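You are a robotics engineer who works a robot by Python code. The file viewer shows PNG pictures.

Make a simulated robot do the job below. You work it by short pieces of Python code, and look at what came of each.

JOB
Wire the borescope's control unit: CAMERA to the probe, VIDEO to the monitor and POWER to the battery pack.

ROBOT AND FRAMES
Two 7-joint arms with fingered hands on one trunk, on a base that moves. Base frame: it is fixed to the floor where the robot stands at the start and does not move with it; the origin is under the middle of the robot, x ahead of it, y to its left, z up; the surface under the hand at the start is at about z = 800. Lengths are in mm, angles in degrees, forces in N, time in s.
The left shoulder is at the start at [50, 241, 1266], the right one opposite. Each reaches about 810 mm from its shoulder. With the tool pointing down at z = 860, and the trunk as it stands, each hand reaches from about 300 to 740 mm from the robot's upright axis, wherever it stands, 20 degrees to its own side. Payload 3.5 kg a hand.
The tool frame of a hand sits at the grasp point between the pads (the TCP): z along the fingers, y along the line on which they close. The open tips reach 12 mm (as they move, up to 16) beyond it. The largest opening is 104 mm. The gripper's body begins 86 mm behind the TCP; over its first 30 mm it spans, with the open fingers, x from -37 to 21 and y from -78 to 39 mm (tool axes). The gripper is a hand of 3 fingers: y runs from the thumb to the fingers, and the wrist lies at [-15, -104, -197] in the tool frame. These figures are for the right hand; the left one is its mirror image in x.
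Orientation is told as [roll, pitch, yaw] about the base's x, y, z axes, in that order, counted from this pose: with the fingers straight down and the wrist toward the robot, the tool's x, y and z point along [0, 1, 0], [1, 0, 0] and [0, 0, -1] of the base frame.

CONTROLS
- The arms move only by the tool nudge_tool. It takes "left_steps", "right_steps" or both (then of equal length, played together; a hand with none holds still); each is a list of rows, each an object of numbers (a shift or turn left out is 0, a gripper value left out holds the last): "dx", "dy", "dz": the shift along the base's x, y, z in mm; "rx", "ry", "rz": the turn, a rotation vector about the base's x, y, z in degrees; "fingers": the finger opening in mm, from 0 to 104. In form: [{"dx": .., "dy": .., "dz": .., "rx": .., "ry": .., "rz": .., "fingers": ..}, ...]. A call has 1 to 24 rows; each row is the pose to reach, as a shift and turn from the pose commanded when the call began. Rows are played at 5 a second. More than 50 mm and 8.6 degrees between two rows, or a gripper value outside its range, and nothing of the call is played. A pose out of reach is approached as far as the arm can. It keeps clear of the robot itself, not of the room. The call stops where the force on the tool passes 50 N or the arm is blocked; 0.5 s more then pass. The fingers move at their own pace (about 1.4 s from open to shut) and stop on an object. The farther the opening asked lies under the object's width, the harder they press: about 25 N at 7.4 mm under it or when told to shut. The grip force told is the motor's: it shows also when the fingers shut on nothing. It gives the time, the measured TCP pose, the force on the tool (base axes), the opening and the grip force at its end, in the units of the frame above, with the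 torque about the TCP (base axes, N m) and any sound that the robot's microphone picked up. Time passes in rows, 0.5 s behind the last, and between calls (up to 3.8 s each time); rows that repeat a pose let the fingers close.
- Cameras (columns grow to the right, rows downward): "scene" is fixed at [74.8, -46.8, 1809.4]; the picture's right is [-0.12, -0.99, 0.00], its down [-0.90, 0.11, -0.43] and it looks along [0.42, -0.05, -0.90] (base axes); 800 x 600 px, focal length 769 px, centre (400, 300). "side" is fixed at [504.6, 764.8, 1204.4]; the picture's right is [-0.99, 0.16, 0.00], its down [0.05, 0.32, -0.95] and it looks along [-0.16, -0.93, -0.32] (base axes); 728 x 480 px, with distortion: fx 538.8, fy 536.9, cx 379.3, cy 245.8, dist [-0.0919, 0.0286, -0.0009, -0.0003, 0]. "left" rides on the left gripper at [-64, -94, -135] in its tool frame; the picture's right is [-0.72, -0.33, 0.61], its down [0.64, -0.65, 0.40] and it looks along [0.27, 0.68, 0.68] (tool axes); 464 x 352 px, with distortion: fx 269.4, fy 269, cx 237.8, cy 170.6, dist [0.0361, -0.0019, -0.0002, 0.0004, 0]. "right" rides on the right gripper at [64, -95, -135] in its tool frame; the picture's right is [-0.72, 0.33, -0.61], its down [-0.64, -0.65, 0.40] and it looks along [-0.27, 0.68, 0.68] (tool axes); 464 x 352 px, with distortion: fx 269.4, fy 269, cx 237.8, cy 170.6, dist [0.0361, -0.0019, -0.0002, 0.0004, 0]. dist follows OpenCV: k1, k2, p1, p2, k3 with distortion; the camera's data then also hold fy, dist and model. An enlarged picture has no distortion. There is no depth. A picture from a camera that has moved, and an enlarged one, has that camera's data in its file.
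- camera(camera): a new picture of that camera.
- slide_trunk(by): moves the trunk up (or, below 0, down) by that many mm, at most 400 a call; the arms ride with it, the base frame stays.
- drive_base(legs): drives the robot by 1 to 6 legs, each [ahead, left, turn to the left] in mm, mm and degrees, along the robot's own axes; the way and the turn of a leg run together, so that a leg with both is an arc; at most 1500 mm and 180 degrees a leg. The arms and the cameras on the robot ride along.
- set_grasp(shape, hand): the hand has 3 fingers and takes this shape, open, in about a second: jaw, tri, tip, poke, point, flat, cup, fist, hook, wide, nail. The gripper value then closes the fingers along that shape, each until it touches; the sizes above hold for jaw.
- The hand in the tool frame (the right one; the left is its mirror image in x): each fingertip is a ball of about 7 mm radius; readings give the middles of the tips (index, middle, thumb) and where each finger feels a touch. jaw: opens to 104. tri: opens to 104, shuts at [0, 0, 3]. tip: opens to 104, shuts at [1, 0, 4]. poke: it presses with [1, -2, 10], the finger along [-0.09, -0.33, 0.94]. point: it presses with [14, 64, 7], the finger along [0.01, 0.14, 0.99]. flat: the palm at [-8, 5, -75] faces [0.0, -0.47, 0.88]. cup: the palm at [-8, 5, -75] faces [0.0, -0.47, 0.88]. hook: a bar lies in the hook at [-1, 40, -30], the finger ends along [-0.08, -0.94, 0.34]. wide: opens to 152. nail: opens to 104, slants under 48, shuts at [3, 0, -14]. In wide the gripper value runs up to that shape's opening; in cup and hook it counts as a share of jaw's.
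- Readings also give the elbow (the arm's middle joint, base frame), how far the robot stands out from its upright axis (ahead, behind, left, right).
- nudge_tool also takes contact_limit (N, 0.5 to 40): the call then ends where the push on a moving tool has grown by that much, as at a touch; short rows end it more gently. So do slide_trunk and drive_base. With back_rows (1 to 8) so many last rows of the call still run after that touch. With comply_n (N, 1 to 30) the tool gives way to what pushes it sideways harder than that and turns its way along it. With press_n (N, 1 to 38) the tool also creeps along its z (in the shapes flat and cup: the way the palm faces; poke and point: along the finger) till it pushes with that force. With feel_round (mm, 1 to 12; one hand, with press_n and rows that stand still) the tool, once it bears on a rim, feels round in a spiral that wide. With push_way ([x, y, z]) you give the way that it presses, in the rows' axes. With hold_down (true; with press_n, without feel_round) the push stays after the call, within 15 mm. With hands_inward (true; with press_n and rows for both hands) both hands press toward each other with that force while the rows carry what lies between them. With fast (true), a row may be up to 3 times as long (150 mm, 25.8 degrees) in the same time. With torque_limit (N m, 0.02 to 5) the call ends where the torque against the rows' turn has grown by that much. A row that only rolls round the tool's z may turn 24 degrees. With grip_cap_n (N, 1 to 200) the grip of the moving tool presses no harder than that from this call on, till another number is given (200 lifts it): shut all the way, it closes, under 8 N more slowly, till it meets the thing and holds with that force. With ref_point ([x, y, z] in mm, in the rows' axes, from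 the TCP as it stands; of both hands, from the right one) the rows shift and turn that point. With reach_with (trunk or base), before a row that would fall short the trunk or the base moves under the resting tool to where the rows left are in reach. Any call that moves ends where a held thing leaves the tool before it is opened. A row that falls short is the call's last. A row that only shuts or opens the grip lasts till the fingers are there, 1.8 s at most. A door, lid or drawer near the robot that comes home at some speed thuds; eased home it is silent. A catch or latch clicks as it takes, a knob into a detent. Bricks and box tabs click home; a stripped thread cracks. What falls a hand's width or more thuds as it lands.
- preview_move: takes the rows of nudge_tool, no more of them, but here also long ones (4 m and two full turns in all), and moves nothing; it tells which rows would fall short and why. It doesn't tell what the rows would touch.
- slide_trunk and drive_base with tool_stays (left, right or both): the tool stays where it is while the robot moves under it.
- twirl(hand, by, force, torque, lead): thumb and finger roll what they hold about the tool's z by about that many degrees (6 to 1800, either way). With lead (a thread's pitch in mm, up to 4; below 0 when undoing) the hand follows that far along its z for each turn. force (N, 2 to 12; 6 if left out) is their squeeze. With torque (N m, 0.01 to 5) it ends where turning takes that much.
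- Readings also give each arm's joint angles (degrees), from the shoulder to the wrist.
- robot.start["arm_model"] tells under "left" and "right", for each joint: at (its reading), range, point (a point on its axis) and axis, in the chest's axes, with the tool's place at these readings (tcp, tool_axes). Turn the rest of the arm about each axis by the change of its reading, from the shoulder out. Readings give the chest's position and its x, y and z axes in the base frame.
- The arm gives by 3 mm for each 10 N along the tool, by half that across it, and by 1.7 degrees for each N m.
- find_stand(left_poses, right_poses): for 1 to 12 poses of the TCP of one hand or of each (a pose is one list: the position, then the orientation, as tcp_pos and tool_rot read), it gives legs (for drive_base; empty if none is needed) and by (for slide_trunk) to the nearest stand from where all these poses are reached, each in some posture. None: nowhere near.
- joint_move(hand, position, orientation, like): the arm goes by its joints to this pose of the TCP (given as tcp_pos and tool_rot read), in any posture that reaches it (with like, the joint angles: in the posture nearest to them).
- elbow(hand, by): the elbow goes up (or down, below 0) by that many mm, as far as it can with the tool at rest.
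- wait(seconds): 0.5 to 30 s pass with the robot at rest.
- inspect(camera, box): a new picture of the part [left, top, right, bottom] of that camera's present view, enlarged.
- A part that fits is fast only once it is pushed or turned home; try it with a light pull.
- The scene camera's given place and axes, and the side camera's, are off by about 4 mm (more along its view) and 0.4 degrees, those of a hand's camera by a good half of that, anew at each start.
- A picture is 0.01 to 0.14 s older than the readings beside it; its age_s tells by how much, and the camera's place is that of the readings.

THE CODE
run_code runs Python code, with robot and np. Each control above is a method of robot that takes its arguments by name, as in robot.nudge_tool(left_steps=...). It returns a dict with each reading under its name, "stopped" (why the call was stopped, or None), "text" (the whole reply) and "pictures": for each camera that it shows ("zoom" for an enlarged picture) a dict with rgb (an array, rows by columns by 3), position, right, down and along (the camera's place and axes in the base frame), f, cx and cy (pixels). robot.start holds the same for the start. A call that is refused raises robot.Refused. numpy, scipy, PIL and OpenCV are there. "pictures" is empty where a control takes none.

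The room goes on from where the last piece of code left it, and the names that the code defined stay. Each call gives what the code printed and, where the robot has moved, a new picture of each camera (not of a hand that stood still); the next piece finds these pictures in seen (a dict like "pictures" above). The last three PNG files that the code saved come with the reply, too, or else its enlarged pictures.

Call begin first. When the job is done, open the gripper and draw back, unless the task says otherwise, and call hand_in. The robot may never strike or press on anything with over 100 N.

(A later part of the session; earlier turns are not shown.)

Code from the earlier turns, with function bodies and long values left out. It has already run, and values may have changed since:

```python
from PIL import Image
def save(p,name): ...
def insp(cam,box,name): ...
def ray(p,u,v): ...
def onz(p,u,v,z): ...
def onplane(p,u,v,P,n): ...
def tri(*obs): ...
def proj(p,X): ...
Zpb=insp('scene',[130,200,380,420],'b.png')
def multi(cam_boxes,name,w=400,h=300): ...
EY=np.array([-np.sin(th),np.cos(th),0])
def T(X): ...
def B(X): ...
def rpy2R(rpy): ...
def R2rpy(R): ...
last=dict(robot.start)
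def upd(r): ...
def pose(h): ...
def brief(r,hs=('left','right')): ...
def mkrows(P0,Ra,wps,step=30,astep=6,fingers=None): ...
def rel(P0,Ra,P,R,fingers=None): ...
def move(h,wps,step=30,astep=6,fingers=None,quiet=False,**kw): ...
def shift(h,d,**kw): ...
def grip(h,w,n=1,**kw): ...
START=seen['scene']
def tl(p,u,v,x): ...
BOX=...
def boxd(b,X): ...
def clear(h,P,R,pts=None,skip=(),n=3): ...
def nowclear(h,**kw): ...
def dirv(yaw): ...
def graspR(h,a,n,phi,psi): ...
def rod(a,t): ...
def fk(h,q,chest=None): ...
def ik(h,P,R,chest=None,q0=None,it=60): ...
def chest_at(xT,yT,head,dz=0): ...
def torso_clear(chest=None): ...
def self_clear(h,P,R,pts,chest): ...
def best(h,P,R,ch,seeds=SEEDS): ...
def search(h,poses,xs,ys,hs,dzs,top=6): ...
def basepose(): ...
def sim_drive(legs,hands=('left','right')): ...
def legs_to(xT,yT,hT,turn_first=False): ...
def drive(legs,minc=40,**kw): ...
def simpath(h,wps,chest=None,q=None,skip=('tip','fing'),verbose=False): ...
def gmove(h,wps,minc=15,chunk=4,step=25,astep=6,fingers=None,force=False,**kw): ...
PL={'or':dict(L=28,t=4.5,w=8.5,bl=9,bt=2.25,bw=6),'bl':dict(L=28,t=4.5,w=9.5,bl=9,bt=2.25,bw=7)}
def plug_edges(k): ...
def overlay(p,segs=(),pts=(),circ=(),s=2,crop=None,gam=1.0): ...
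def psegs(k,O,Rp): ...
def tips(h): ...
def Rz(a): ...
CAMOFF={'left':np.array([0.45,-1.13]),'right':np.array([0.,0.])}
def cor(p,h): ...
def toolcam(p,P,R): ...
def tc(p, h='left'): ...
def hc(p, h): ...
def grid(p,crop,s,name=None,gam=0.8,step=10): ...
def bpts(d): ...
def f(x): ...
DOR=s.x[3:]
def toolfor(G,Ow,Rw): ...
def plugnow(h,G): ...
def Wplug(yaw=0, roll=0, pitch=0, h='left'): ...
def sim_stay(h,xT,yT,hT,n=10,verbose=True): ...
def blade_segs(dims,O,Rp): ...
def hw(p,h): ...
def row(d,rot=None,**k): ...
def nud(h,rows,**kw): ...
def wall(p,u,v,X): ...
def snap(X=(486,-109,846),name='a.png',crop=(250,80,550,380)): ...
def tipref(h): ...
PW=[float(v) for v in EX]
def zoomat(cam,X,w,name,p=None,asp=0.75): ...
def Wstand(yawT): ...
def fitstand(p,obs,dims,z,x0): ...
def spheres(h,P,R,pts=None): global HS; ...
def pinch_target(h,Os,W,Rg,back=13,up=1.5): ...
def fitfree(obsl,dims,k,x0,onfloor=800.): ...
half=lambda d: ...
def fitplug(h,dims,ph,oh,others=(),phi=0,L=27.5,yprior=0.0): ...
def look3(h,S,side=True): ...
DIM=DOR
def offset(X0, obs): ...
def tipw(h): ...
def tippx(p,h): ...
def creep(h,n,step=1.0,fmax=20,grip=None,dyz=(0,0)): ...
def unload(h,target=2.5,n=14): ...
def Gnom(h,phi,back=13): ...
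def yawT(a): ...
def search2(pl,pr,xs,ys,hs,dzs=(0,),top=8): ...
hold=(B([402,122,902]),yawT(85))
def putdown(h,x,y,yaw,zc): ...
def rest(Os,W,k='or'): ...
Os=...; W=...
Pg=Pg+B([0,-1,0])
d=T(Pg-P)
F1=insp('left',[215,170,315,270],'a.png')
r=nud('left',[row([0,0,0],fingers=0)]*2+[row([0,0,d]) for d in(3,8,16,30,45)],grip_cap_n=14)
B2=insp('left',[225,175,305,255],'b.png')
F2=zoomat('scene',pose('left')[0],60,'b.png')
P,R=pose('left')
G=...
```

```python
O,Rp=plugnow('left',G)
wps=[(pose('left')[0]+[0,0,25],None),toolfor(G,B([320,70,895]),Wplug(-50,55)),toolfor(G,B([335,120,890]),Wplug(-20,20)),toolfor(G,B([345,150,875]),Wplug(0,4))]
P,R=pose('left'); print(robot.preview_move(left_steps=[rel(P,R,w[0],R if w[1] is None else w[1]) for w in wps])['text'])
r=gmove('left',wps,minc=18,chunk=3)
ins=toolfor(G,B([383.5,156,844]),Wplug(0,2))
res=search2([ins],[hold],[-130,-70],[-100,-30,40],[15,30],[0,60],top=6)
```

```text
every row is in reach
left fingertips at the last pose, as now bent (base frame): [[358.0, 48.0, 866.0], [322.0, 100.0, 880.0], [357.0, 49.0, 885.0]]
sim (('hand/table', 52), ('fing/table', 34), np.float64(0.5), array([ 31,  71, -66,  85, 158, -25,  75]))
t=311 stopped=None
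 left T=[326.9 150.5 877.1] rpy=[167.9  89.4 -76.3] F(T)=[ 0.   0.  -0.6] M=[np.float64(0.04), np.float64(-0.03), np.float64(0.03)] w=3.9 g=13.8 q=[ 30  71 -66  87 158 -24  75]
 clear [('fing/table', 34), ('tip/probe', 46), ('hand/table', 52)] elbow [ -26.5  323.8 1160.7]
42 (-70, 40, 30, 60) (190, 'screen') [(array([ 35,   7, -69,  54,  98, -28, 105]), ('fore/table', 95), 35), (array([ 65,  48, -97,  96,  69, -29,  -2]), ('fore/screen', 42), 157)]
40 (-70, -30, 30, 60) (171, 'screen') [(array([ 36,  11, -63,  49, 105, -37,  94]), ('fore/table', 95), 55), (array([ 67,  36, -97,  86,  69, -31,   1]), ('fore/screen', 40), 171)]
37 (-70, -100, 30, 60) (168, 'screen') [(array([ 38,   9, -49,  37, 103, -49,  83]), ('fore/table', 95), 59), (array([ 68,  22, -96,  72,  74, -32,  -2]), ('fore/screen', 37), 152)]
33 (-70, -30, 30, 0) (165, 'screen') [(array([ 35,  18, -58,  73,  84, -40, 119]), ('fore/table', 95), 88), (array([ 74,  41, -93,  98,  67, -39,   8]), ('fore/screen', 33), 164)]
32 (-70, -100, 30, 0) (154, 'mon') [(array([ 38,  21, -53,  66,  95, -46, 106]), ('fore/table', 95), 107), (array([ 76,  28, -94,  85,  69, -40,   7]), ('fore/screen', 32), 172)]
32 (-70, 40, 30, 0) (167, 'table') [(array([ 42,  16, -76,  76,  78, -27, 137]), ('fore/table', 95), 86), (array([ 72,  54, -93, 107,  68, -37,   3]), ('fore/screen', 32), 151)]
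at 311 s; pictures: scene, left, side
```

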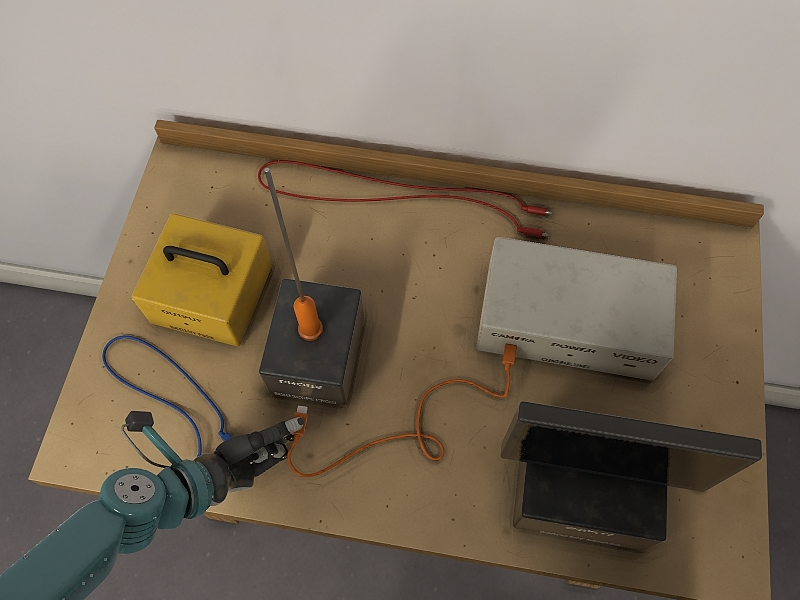

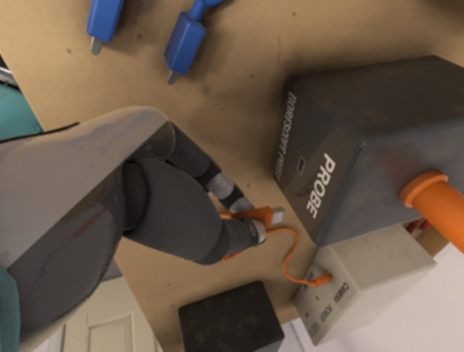

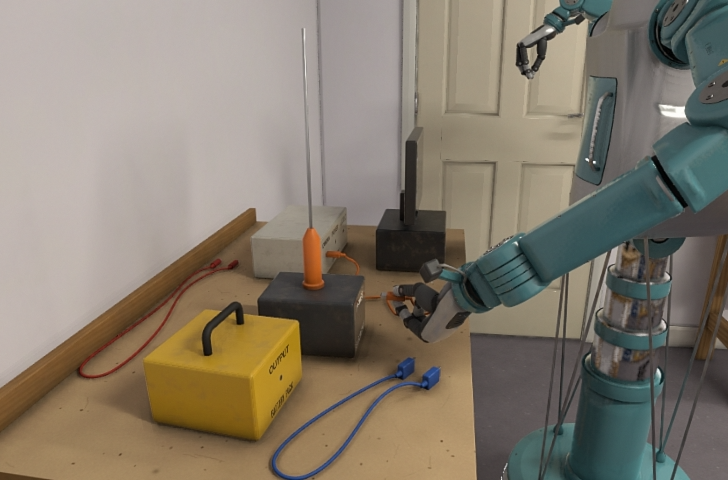

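```python
BOX['blueA']=(294,318,217,255,799,820); BOX['blueB']=(259,284,236,272,799,820)
st=(-75,-40,30); L=legs_to(*st,turn_first=False); print(L,sim_drive(L,hands=('right',))); ch,q=sim_stay('left',*st,n=4)
w=sim_drive(L,hands=('right',))
if min(v[1] for v in w.values())>35:
    r=upd(robot.drive_base(legs=L,tool_stays='left')); brief(r); p,hd=basepose(); print(T(p),hd+16.6,nowclear('left'),nowclear('right'))
```

```text
[[73.11224576740611, 150.13124520146707, 0.0], [0.0, 0.0, 30.299999999999997]] {'right': ('tip/screen', 110), 'torso': ('mon', 159)}
[ 46  63 -81  89 141 -19  92] 0 [('hand/blueB', 34)] [ -32.8  359.1 1144. ] (220.10231164440125, 'table')
[ 58  53 -94  91 131 -13 104] 0 [('hand/blueB', 34)] [ -25.4  387.  1138.6] (198.66167156012847, 'mon')
[  67   41 -107   91  126   -8  113] 0 [('hand/blueB', 34)] [ -11.   408.9 1141.4] (176.2899275309287, 'mon')
[  73   28 -117   91  125   -3  120] 0 [('hand/blueB', 34)] [   6.1  423.8 1148.8] (165.00650831217314, 'mon')
t=319 stopped=None
 left T=[329.  151.1 878.6] rpy=[160.8  89.  -83.3] F(T)=[ 0.1  0.6 -0.2] M=[np.float64(0.01), np.float64(0.02), np.float64(0.02)] w=3.9 g=14.5 q=[  74   29 -119   91  165   -2   80]
 right T=[ 357.4 -419.2 1179.4] rpy=[ 0.  -0.1 18.1] F(T)=[ 0.   0.3 -1.2] M=[np.float64(0.01), np.float64(-0.02), np.float64(0.01)] w=0.0 g=25.3 q=[ 90 141 -66 120 118 -71 -24]
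[-71.4 -43.2   0. ] 29.8 [('fing/blueA', 17), ('fing/blueB', 19), ('hand/blueB', 34)] [('tip/screen', 112), ('fing/screen', 118), ('hand/screen', 189)]
at 319 s; pictures: scene, right, left, side
```

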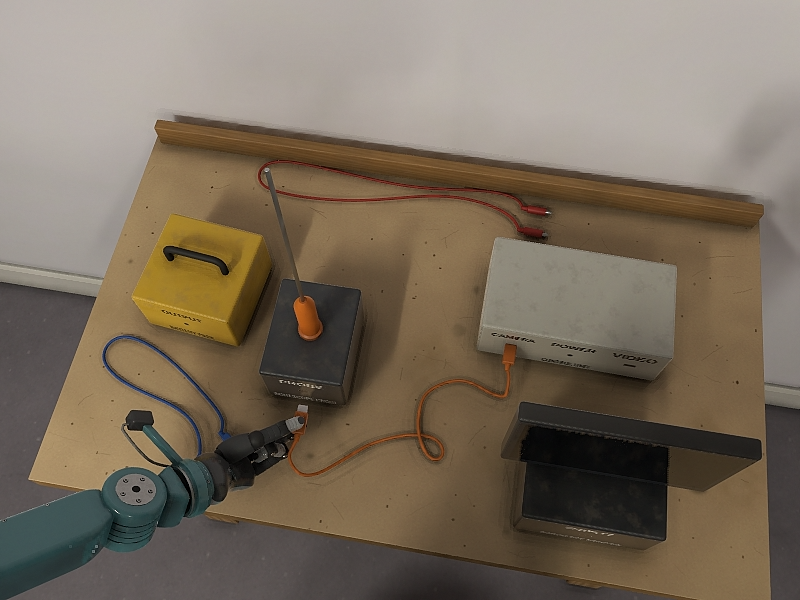

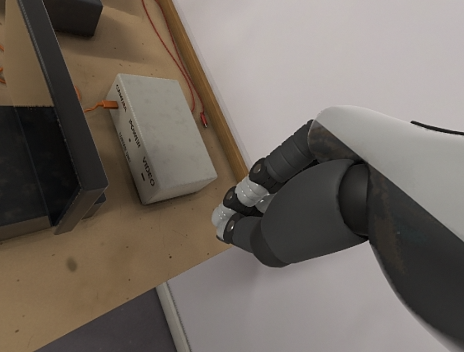

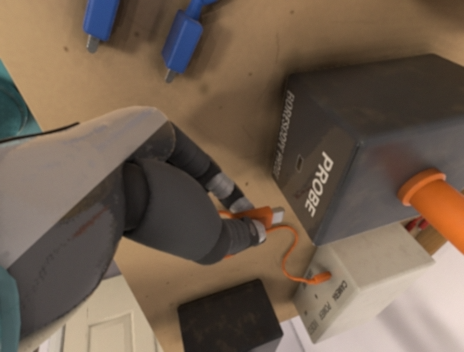

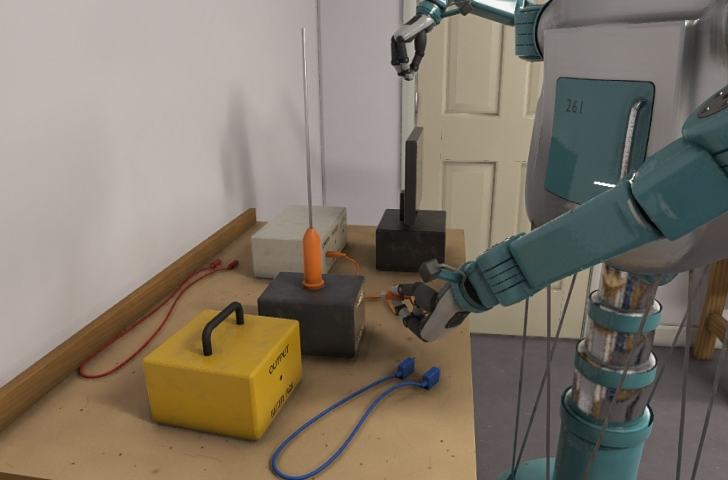

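```python
r=upd(robot.elbow(hand='left',by=-70)); brief(r,('left',)); print(T(r['left_elbow']))
G78=Gnom('left',76,15); chn=(np.array(last['chest position']),np.array(last['chest axes']).T)
c0=toolfor(G,B([390,90,868]),Wplug(0,2)); c1=toolfor(G78,B([390,90,868]),Wplug(0,2)); c2=toolfor(G78,B([383.5,156,844]),Wplug(0,0))
print(clear('left',*c0,n=4),clear('left',*c1,n=4),clear('left',*c2,n=5))
P,R=pose('left'); print(robot.preview_move(left_steps=[rel(P,R,*w) for w in (c0,c1,(c1[0]-B([40,0,0]),c1[1]),(c2[0]-B([30,0,0]),c2[1]),c2)])['text'])
print(simpath('left',[c0,c1,c2],verbose=True))
```

```text
t=321 stopped=None
 left T=[329.4 150.8 878.8] rpy=[160.6  89.1 -83.6] F(T)=[ 0.  -0.1 -0.7] M=[np.float64(-0.02), np.float64(0.01), np.float64(0.02)] w=3.4 g=13.9 q=[ 53  33 -88  92  85 -21 142]
[ -42.6  412.9 1086. ]
[('tip/probe', 5), ('fing/probe', 7), ('fing/table', 25), ('hand/table', 42)] [('tip/probe', 4), ('fing/probe', 12), ('fing/table', 27), ('hand/table', 46)] [('fing/table', 3), ('tip/probe', 6), ('fing/blueA', 17), ('fing/probe', 18), ('hand/table', 21)]
every row is in reach
left fingertips at the last pose, as now bent (base frame): [[396.0, 45.0, 833.0], [337.0, 69.0, 845.0], [395.0, 45.0, 850.0]]
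[343.7 131.5 875.6] [ 53  29 -88  88  85 -21 143] 0 ('hand/blueA', 33) ('fing/blueA', 17) [ -26.8  398.2 1079.9]
[358.  112.1 872.3] [ 53  25 -88  84  84 -21 143] 0 ('hand/blueA', 36) ('tip/probe', 14) [ -11.2  382.8 1074.1]
[372.3  92.8 869.1] [ 53  20 -88  80  85 -21 143] 0 ('hand/table', 42) ('tip/probe', 5) [   3.7  365.9 1068.9]
[372.2  92.5 869. ] [ 52  21 -88  84  63 -19 166] 0 ('hand/table', 43) ('tip/probe', 5) [  -0.9  365.9 1065.5]
[372.1  92.3 868.8] [ 37  18 -69  87  49 -31 166] 0 ('hand/table', 44) ('tip/probe', 5) [ -37.5  331.7 1020.1]
[372.   92.  868.7] [ 26  13 -57  89  37 -38 165] 0 ('hand/table', 44) ('tip/probe', 5) [-61.4 292.4 992.7]
[371.9  91.7 868.5] [ 19   8 -48  91  28 -42 165] 0 ('hand/table', 45) ('tip/probe', 5) [-77.7 252.7 976.6]
[371.8  91.4 868.3] [ 15   5 -46  93  18 -43 170] 0 ('hand/table', 45) ('tip/probe', 5) [-85.3 230.6 971. ]
[371.7  91.1 868.2] [  9  -1 -41  93  10 -45 169] 0 ('hand/table', 46) ('tip/probe', 4) [-94.7 192.9 966.5]
[371.6  90.8 868. ] [  5  -7 -37  93   1 -45 169] 0 ('hand/table', 46) ('tip/probe', 4) [-101.   155.8  967.4]
[369.4 112.8 860. ] [  6  -3 -36  93   6 -44 168] 0 ('hand/table', 38) ('tip/probe', 2) [-103.8  174.1  965.4]
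[367.3 134.8 852. ] [  7   0 -35  92  11 -42 167] 0 ('hand/table', 29) ('tip/probe', 4) [-106.3  192.6  964.7]
[365.1 156.8 844. ] [  9   3 -35  91  16 -40 166] 0 ('hand/table', 21) ('fing/table', 3) [-108.5  211.2  965.1]
(('hand/table', 21), ('tip/probe', 2), np.float64(0.3), array([  9,   3, -35,  91,  16, -40, 166]))
at 321 s; pictures: scene, side
```

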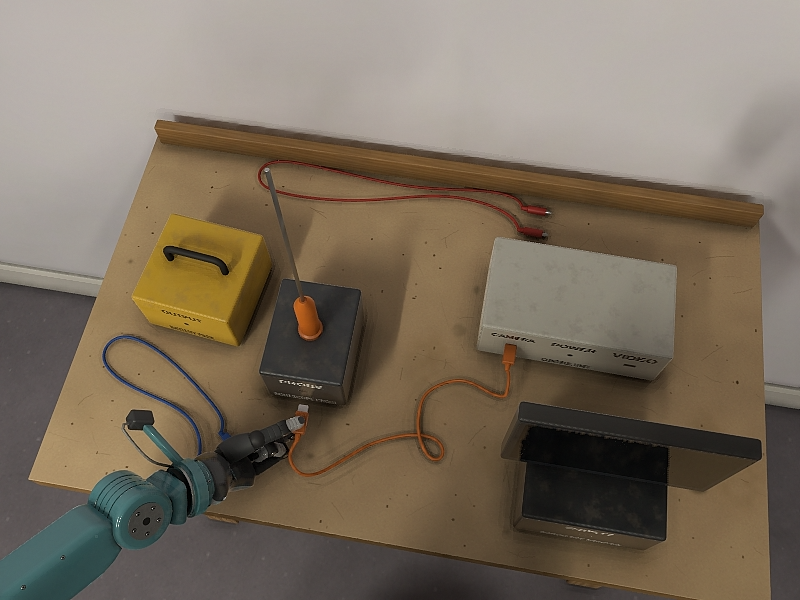

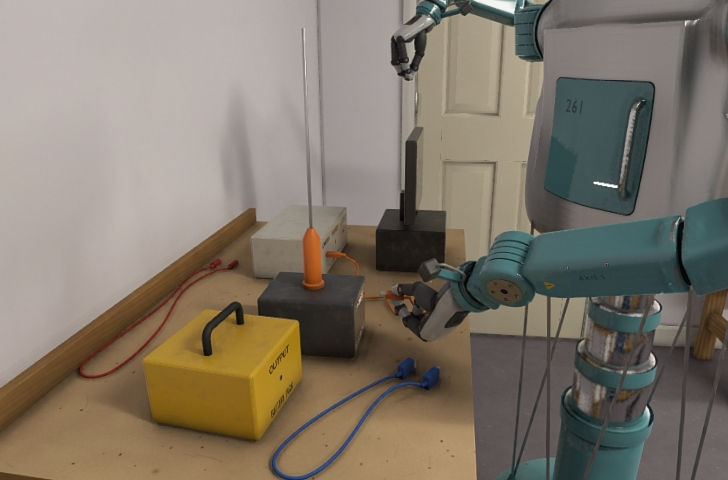

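```python
G66=Gnom('left',67,15); c1=toolfor(G66,B([390,90,868]),Wplug(-10,2)); c2=toolfor(G66,B([383.5,156,844]),Wplug(0,0)); print(clear('left',*c2,n=4),clear('left',*toolfor(G66,B([372,156,846]),Wplug(0,0)),n=4))
for st in [(-71,-43,30),(-70,-120,30),(-60,-170,30),(-70,-150,36),(-40,-150,28)]:
    ch,q=sim_stay('left',*st,verbose=False); q2,e=ik('left',*c2,ch,q); p,r_,pts,_=fk('left',q2,ch)
    print(st,np.round(q2).astype(int),round(self_clear('left',p,r_,pts,ch)),T(pts[3]),round(torso_clear(ch)[0]),best('right',*hold,ch))
```

```text
[('fing/table', 3), ('fing/blueA', 5), ('tip/probe', 6), ('hand/blueA', 13)] [('fing/table', 5), ('fing/blueA', 8), ('tip/probe', 18), ('hand/blueA', 20)]
(-71, -43, 30) [ 20  14 -48  89  31 -36 167] 49 [-92.2 285.5 983.2] 162 (33, array([ 75,  39, -93,  96,  68, -39,   8]), ('fore/screen', 33), 169)
(-70, -120, 30) [ 28  25 -52  85  49 -30 161] 107 [ -90.9  267.8 1011. ] 153 (31, array([ 76,  24, -94,  81,  71, -40,   6]), ('fore/screen', 31), 161)
(-60, -170, 30) [ 46  36 -80  83  62 -14 170] 164 [ -63.8  286.  1073.9] 145 (29, array([ 77,  14, -93,  70,  73, -40,   5]), ('fore/screen', 29), 134)
(-70, -150, 36) [ 53  26 -89  76  65 -13 170] 141 [ -61.7  285.1 1078.2] 151 (36, array([ 76,  28, -93,  82,  67, -40,  12]), ('fore/screen', 36), 171)
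(-40, -150, 28) [ 31  37 -61  91  51 -22 169] 142 [ -77.6  287.4 1041.5] 128 (35, array([ 77,  16, -95,  77,  68, -40,  11]), ('fore/screen', 35), 138)
at 321 s; pictures: none, as the robot has not moved
```

```python
st=(-70,-120,30); L=legs_to(*st); print(sim_drive(L,hands=('right',)))
r=upd(robot.drive_base(legs=L,tool_stays='left')); p,hd=basepose(); print(T(p),hd+16.6)
r=gmove('left',[toolfor(G,B([355,86,872]),Wplug(-8,2)),toolfor(G,B([388,86,868]),Wplug(-8,2))],minc=15,step=12,contact_limit=3,chunk=8)
O,Rp=plugnow('left',G)
F2=zoomat('scene',O,60,'a.png'); overlay(F2,psegs('or',O,Rp),s=1,gam=0.7).save('a.png'); B2=insp('left',[215,165,315,265],'b.png')
```

```text
{'right': ('tip/screen', 116), 'torso': ('mon', 151)}
[ -66.8 -119.     0. ] 30.0
sim (('hand/blueA', 36), ('fing/probe', 7), np.float64(0.0), array([ 51,  23, -76,  69, 111, -40, 106]))
t=328 stopped=None
 left T=[372.2  89.  870.5] rpy=[ 149.    87.1 -103.4] F(T)=[-0.5  0.2 -0.2] M=[np.float64(0.02), np.float64(0.0), np.float64(-0.01)] w=3.4 g=14.0 q=[ 50  23 -74  69 110 -40 106]
 clear [('fing/probe', 5), ('tip/probe', 8), ('fing/table', 24)] elbow [  -8.4  299.8 1065.2]
at 328 s; pictures: scene, right, left, side, a.png, b.png
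```

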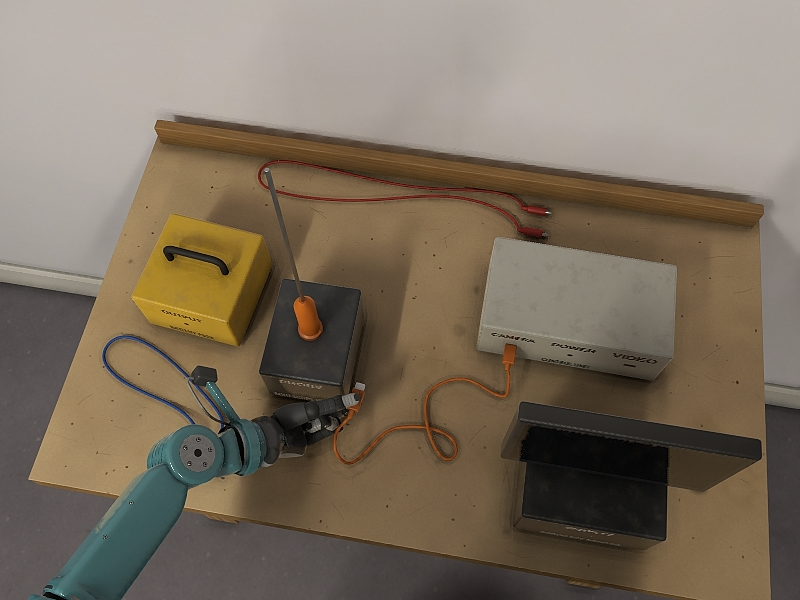

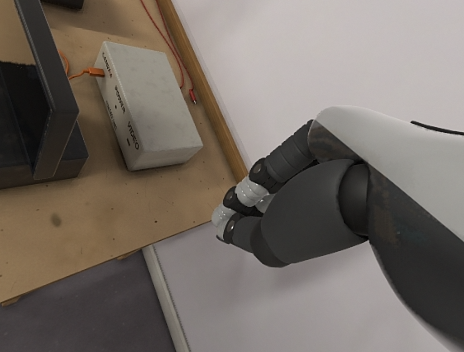

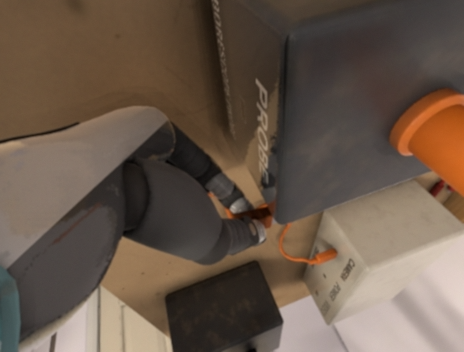

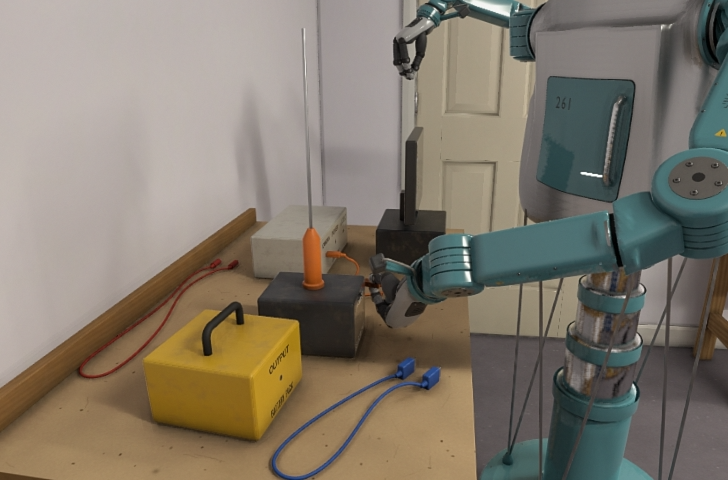

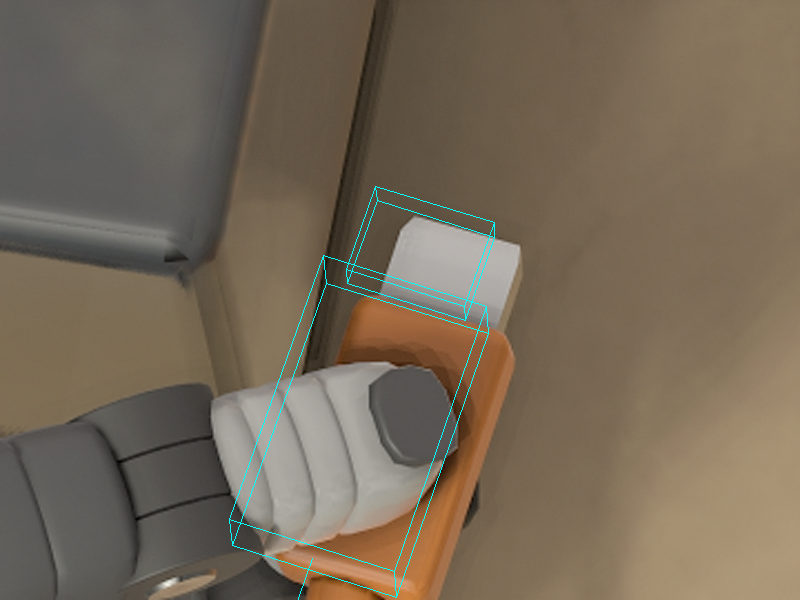

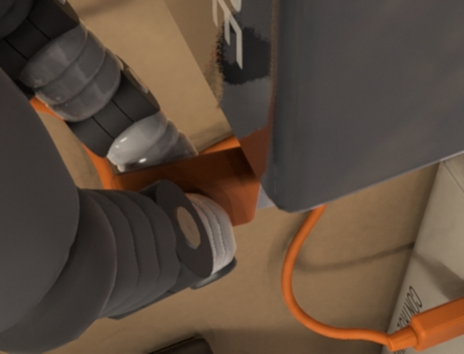

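```python
print([T(onz(F2,u,v,z)) for u,v,z in[(380,0,803),(322,330,803),(272,0,888),(217,250,888),(0,250,887),(160,272,887),(358,303,873),(340,360,873),(510,350,873),(413,218,870),(519,245,870)]])
print([T(onz(seen['scene'],u,v,z)) for u,v,z in[(343,404,803),(274,395,803)]],[T(onz(START,u,v,z)) for u,v,z in[(343,404,803),(274,395,803)]])
Zp=insp('scene',[130,200,380,420],'b.png'); print(np.abs(np.asarray(Zp['rgb'],float)[200:560,400:700]-np.asarray(Zpb['rgb'],float)[200:560,400:700]).mean())
Image.fromarray(np.hstack([np.asarray(Zp['rgb'])[180:580,380:720],np.asarray(Zpb['rgb'])[180:580,380:720]]).astype(np.uint8)).save('b.png')
```

```text
[array([442.1, 100.2, 803. ]), array([405.7,  99.2, 803. ]), array([410.2,  99.9, 888. ]), array([384.8, 100.2, 888. ]), array([381.7, 120.5, 887. ]), array([382.1, 105.2, 887. ]), array([386.7,  87.8, 873. ]), array([380.8,  88.4, 873. ]), array([384.4,  72.6, 873. ]), array([396.9,  84.6, 870. ]), array([395.9,  74. , 870. ])]
[array([385.6, 105.2, 803. ]), array([382.7, 200.7, 803. ])] [array([385.6, 105.2, 803. ]), array([382.7, 200.7, 803. ])]
11.02312962962963
at 328 s; pictures: b.png
```

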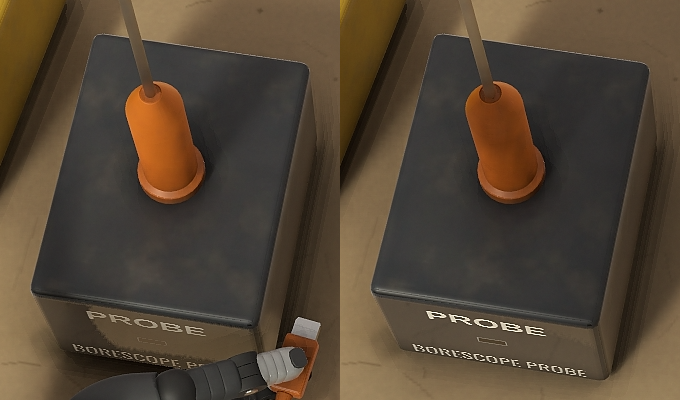

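```python
r=nud('left',[row([1,3,0]),row([3,6,0]),row([3,8,0]),row([3,10,0])],contact_limit=2)
r=nud('left',[row([0,0,0],fingers=0)]*3,grip_cap_n=5)
P,R=pose('left'); ref=[float(v) for v in R@np.array([0,1,3.5])]
r=nud('left',[row([0,0,0],[0,0,a]) for a in np.arange(2,19,2.)],ref_point=ref,contact_limit=5)
F2=zoomat('scene',O+8*EY,60,'a.png'); B2=insp('left',[215,165,315,265],'b.png'); overlay(hc(B2,'left'),blade_segs(DOR,*G),gam=0.7).save('b.png')
```

```text
t=329 stopped=None
 left T=[374.1 100.  871.8] rpy=[ 149.    87.1 -103.5] F(T)=[-0.  -0.5  0.3] M=[np.float64(-0.01), np.float64(0.02), np.float64(0.01)] w=3.4 g=13.6 q=[ 50  23 -73  67 111 -42 104]
   left_touch [[-0.8, 6.6, 3.9], None, [-0.9, -2.0, 3.2]]
t=330 stopped=None
 left T=[374.1 100.  871.7] rpy=[ 148.8   87.2 -103.3] F(T)=[ 0.4 -1.6  0.3] M=[np.float64(0.02), np.float64(-0.01), np.float64(0.0)] w=5.1 g=5.4 q=[ 50  23 -73  67 111 -42 104]
   left_mean force [-0.2 -0.9  0. ]
   left_touch [[-0.8, 6.3, 3.8], None, [-0.5, -3.1, 3.1]]
t=333 stopped=None
 left T=[373.8  98.7 871.2] rpy=[145.4  87.3 -89.2] F(T)=[-0.2 -1.6 -0.2] M=[np.float64(0.0), np.float64(-0.01), np.float64(-0.03)] w=4.4 g=4.9 q=[ 54  29 -90  83  81 -15 152]
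   left_touch [[-0.4, 6.9, 4.2], None, [0.3, -1.6, 3.3]]
at 333 s; pictures: scene, left, side, a.png, b.png
```

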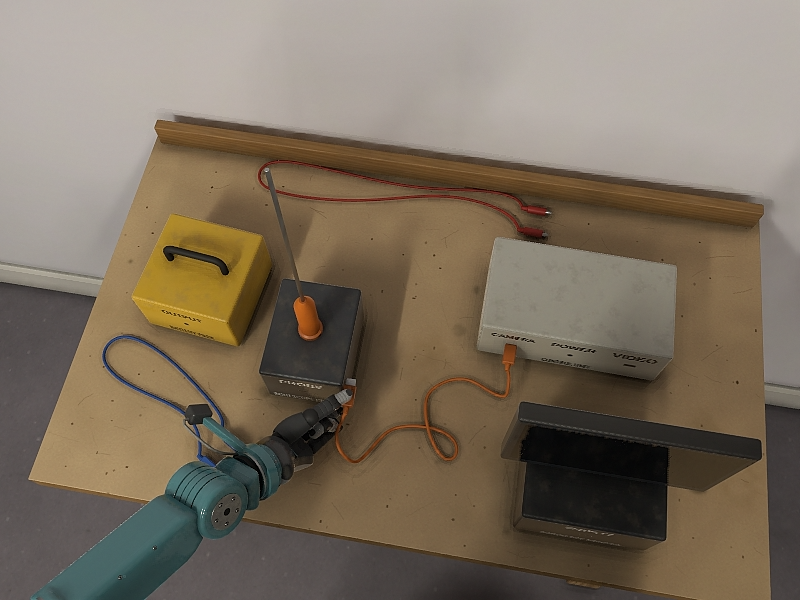

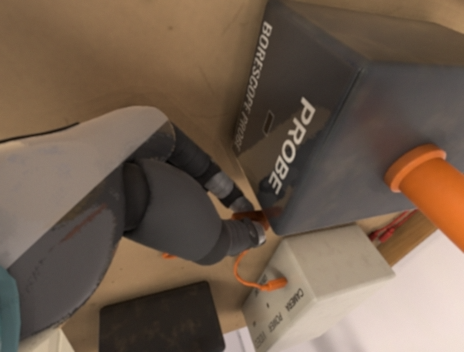

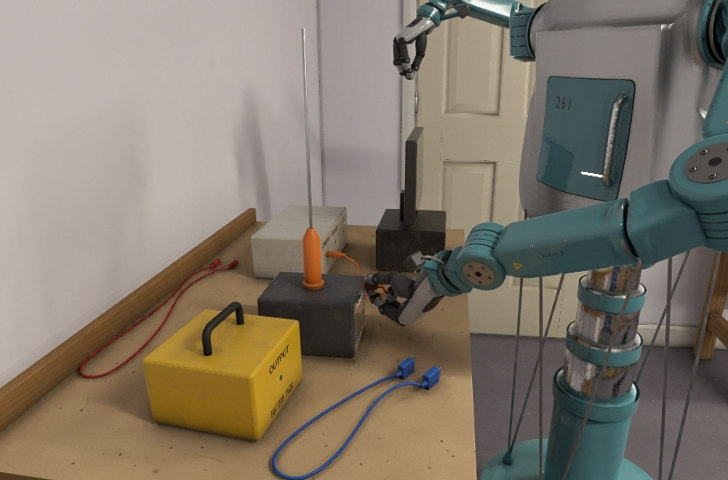

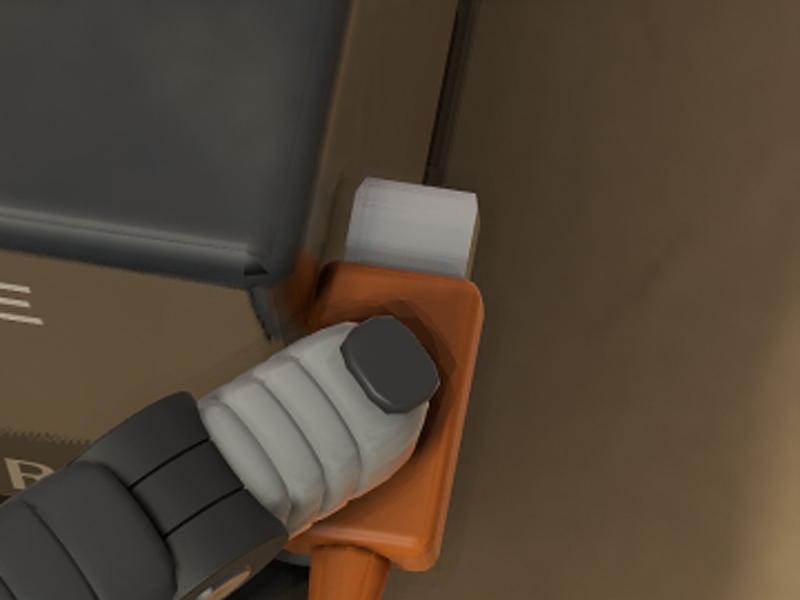

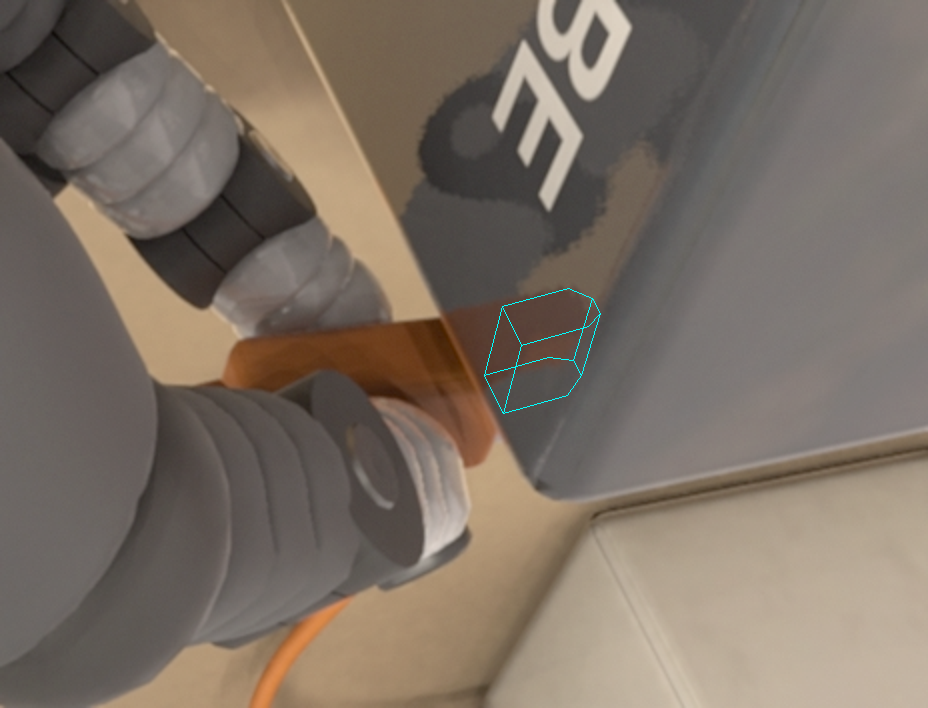

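```python
import inspect as _ins
print(pose('left'))
print(last.keys())
print(BOX)
```

```text
(array([386.4, -12.2, 871.2]), array([[-0.8,  0. ,  0.6],
       [-0.6, -0. , -0.8],
       [ 0. , -1. ,  0. ]]))
dict_keys(['stopped', 'text', 't', 'left_tcp_pos', 'left_tool_rot', 'left_wrist_force', 'left_moment', 'left_width', 'left_gripper_force', 'left_shape', 'left_fingertips', 'left_joint angles', 'left_elbow', 'right_tcp_pos', 'right_tool_rot', 'right_wrist_force', 'right_moment', 'right_width', 'right_gripper_force', 'right_shape', 'right_fingertips', 'right_joint angles', 'right_elbow', 'trunk travel left (down, up)', 'robot x, y, heading', 'stands out', 'chest position', 'chest axes', 'pictures', 'arm_model', "left joints allow a turn about the tool's z of", 'left_mean force', 'right_mean force', "right joints allow a turn about the tool's z of", 'stopped in row 9 (left hand)', 'left_touch', 'stopped in row 13 (left hand)', 'left hand out of reach, approached as far as the arm can', 'stopped in row 12 (left hand)', 'stopped in row 10 (left hand)', 'stopped in row 11 (left hand)', 'stopped in row 15 (left hand)', 'stopped in row 7 (left hand)', 'stopped in row 12 (right hand)', 'right_still pressing with', 'right_touch', 'stopped in row 14 (left hand)', 'stopped in row 13 (right hand)', 'heard'])
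{'table': (215, 795, -462, 492, 760, 799), 'rail': (765, 795, -462, 492, 799, 835), 'wall': (810, 900, -2000, 2000, 0, 2500), 'cu': (490, 633, -312, -62, 799, 889), 'mon': (261, 401, -306, -136, 799, 889), 'screen': (319, 340, -353, -100, 912, 1073), 'post': (338, 352, -245, -195, 889, 945), 'probe': (383, 523, 100, 210, 799, 889), 'phandle': (440, 468, 142, 170, 889, 972), 'rod': (449, 457, 152, 160, 960, 1252), 'bat': (445, 585, 255, 405, 799, 889), 'bhandle': (505, 525, 280, 380, 889, 930), 'blueA': (294, 318, 217, 255, 799, 820), 'blueB': (259, 284, 236, 272, 799, 820)}
at 333 s; pictures: none, as the robot has not moved
```

```python
from PIL import Image
for c in ['scene','side','left']:
    p=robot.camera(camera=c)['pictures'][c]; Image.fromarray(p['rgb']).save(c+'.png')
print(PL,DOR,DIM,CAMOFF,PW)
```

```text
{'or': {'L': 27.5, 't': 4.2, 'w': 8.25, 'bl': 8.8, 'bt': 2.25, 'bw': 6}, 'bl': {'L': 28, 't': 4.5, 'w': 9.5, 'bl': 9, 'bt': 2.25, 'bw': 7}} [2.2 5.8 6.8 8.8 0.9 5.3] [2.2 5.8 6.8 8.8 0.9 5.3] {'left': array([-0.4, -1.6]), 'right': array([0., 0.])} [0.9583225744651332, -0.28568836740497355, 0.0]
at 338 s; pictures: scene.png, side.png, left.png
```

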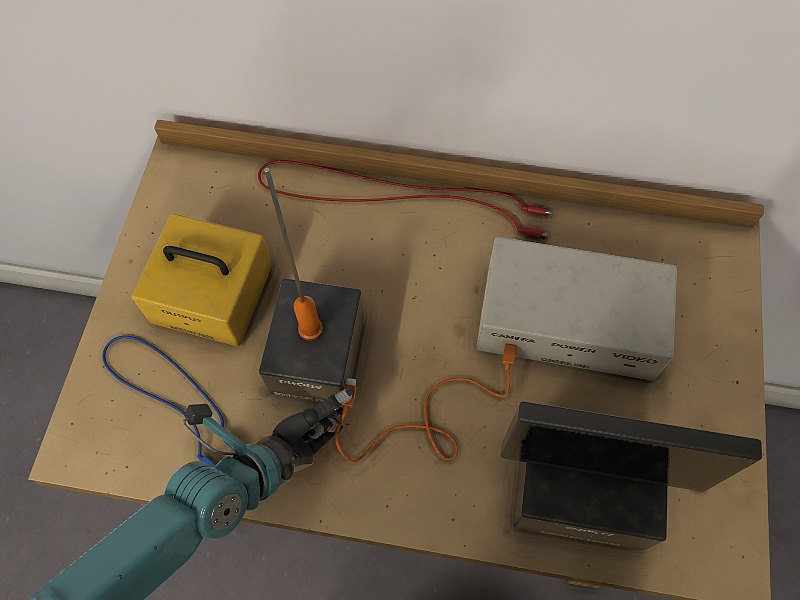

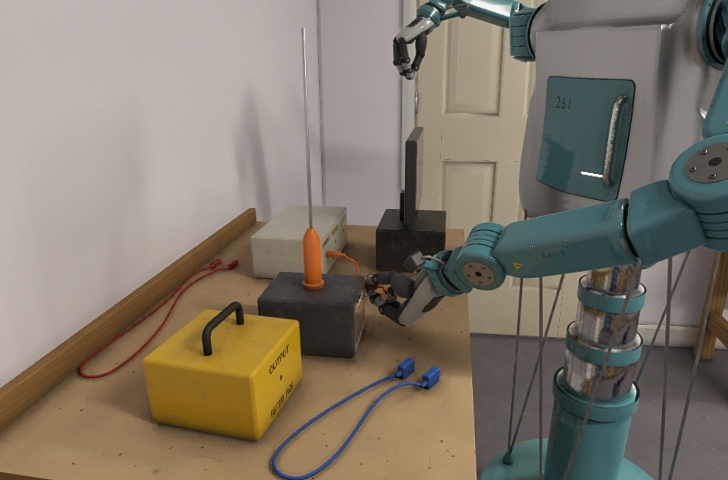

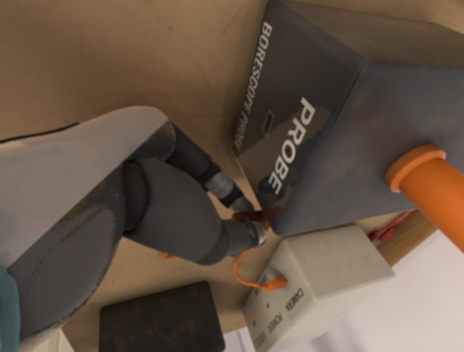

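```python
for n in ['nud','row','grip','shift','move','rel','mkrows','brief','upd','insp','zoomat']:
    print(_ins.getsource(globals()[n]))
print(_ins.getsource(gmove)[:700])
P,R=pose('left')
p=zoomat('scene',P,70,'a.png'); p2=insp('left',[215,170,315,255],'b.png')
print(last['text'])
```

```text
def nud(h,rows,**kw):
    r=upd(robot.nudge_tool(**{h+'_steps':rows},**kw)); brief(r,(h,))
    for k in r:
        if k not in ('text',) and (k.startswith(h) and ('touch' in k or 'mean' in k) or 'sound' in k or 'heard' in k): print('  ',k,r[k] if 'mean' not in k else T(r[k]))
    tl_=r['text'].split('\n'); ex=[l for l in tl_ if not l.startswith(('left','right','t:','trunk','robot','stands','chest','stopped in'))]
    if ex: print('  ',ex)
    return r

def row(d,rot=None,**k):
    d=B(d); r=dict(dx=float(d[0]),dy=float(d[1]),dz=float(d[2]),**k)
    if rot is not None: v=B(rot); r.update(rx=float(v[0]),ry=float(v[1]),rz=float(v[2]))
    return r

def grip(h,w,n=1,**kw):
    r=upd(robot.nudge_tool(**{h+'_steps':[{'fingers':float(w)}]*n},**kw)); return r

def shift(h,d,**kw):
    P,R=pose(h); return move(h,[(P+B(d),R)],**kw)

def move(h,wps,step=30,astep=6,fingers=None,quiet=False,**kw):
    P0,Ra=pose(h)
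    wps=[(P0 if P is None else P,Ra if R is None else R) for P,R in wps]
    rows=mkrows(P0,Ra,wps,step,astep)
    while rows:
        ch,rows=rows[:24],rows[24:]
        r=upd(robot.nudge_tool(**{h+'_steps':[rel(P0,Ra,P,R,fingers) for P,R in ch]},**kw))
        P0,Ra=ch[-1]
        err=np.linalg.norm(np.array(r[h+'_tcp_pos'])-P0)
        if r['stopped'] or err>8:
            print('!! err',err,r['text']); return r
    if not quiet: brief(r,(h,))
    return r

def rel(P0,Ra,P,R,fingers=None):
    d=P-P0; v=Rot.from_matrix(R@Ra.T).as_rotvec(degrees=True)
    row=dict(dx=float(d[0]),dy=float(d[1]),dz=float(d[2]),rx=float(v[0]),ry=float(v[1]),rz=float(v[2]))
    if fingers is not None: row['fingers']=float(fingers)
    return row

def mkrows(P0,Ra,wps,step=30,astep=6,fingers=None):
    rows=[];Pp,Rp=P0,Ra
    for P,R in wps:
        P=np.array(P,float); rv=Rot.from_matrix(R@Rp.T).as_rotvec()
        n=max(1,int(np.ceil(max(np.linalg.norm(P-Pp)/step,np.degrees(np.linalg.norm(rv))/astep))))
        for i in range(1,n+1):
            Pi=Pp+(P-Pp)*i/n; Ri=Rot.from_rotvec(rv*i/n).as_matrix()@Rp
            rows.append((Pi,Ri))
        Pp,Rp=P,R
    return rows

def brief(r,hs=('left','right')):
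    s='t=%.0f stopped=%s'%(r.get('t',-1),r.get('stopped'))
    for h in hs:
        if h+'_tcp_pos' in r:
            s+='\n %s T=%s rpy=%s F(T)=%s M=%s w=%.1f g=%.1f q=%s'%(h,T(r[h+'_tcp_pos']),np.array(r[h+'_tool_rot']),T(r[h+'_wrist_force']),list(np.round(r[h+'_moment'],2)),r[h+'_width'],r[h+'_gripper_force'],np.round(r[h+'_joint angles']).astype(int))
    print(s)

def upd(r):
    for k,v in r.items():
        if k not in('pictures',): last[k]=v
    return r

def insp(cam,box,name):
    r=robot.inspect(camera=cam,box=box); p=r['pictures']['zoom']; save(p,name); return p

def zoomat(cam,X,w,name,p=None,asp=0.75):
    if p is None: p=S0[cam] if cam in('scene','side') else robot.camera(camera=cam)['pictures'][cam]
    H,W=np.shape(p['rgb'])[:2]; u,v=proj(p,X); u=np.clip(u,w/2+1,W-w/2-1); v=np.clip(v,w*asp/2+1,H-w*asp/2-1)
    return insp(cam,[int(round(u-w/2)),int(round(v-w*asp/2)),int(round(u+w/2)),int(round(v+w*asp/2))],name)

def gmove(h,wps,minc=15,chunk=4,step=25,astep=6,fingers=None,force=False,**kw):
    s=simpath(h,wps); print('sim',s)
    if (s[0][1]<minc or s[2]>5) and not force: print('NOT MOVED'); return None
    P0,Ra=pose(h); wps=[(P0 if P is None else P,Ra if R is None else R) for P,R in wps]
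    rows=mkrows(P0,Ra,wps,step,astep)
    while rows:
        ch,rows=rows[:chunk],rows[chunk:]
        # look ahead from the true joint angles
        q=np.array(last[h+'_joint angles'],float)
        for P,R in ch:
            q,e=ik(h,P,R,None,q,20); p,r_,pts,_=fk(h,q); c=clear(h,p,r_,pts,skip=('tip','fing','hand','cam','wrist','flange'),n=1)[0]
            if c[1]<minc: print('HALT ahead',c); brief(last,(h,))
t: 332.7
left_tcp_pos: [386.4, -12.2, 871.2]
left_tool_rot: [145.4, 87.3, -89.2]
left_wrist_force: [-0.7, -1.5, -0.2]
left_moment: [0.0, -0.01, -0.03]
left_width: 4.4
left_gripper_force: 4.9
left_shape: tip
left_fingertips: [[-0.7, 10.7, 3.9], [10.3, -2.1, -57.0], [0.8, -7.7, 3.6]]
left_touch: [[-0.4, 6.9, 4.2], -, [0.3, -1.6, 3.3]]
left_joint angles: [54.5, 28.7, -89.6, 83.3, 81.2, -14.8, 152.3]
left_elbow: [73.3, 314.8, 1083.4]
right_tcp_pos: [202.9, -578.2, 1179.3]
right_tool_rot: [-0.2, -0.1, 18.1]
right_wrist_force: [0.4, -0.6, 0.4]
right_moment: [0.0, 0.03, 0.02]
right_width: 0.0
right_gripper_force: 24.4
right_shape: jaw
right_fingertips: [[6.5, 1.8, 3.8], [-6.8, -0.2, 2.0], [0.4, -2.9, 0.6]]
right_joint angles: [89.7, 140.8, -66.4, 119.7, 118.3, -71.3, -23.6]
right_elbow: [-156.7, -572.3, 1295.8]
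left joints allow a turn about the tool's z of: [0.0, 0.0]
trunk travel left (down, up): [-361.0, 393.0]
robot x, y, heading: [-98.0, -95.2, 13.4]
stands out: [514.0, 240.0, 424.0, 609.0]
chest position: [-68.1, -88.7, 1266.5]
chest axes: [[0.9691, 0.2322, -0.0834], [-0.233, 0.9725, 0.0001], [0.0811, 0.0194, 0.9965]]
at 342 s; pictures: a.png, b.png
```

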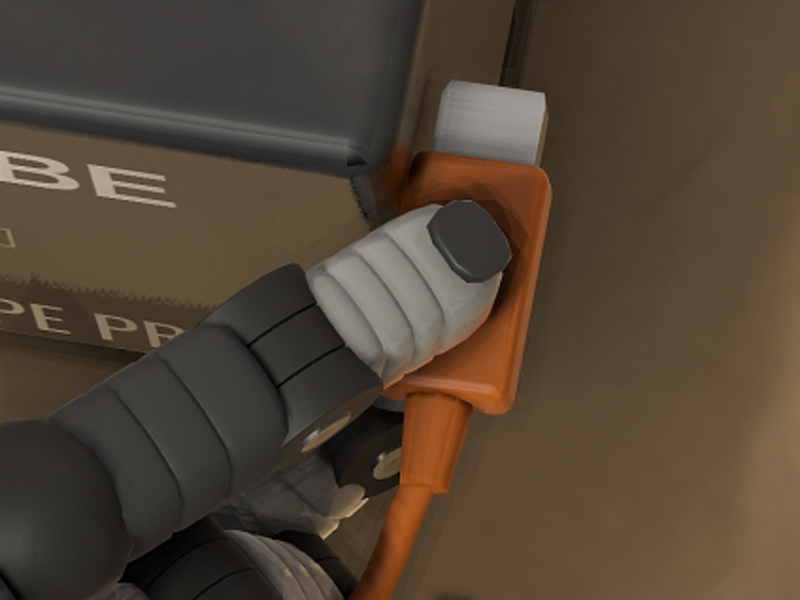

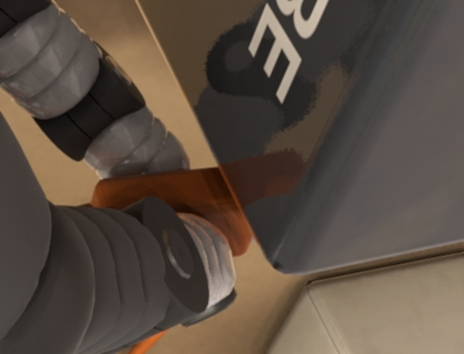

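```python
P,R=pose('left'); print(T(R[:,2]),np.degrees(np.arctan2(T(R[:,2])[1],T(R[:,2])[0])))
rp=R@np.array([0,1,3.5])
R2=Rz(14)@R if np.shape(Rz(14))==(3,3) else None
print(simpath('left',[(P+rp-R2@np.array([0,1,3.5]),R2)]))
r=nud('left',[row([0,0,0],[0,0,a]) for a in np.arange(1.,14.1,1.)],ref_point=[float(x) for x in rp],contact_limit=5)
P,R=pose('left'); p=zoomat('scene',P,70,'a.png')
```

```text
[ 0.8 -0.6  0. ] -37.97024760618502
(('hand/table', 45), ('tip/probe', -1), np.float64(0.5), array([ 23,  19, -49,  92,  38, -36, 167]))
t=350 stopped=None
 left T=[372.8  96.8 870.9] rpy=[142.6  87.4 -77.5] F(T)=[-0.8 -0.4  0.2] M=[np.float64(-0.03), np.float64(0.0), np.float64(-0.05)] w=4.4 g=5.1 q=[ 24  19 -50  92  38 -36 168]
   left_touch [[0.8, 7.1, 4.3], None, [1.4, -1.6, 2.5]]
at 350 s; pictures: scene, left, side, a.png
```

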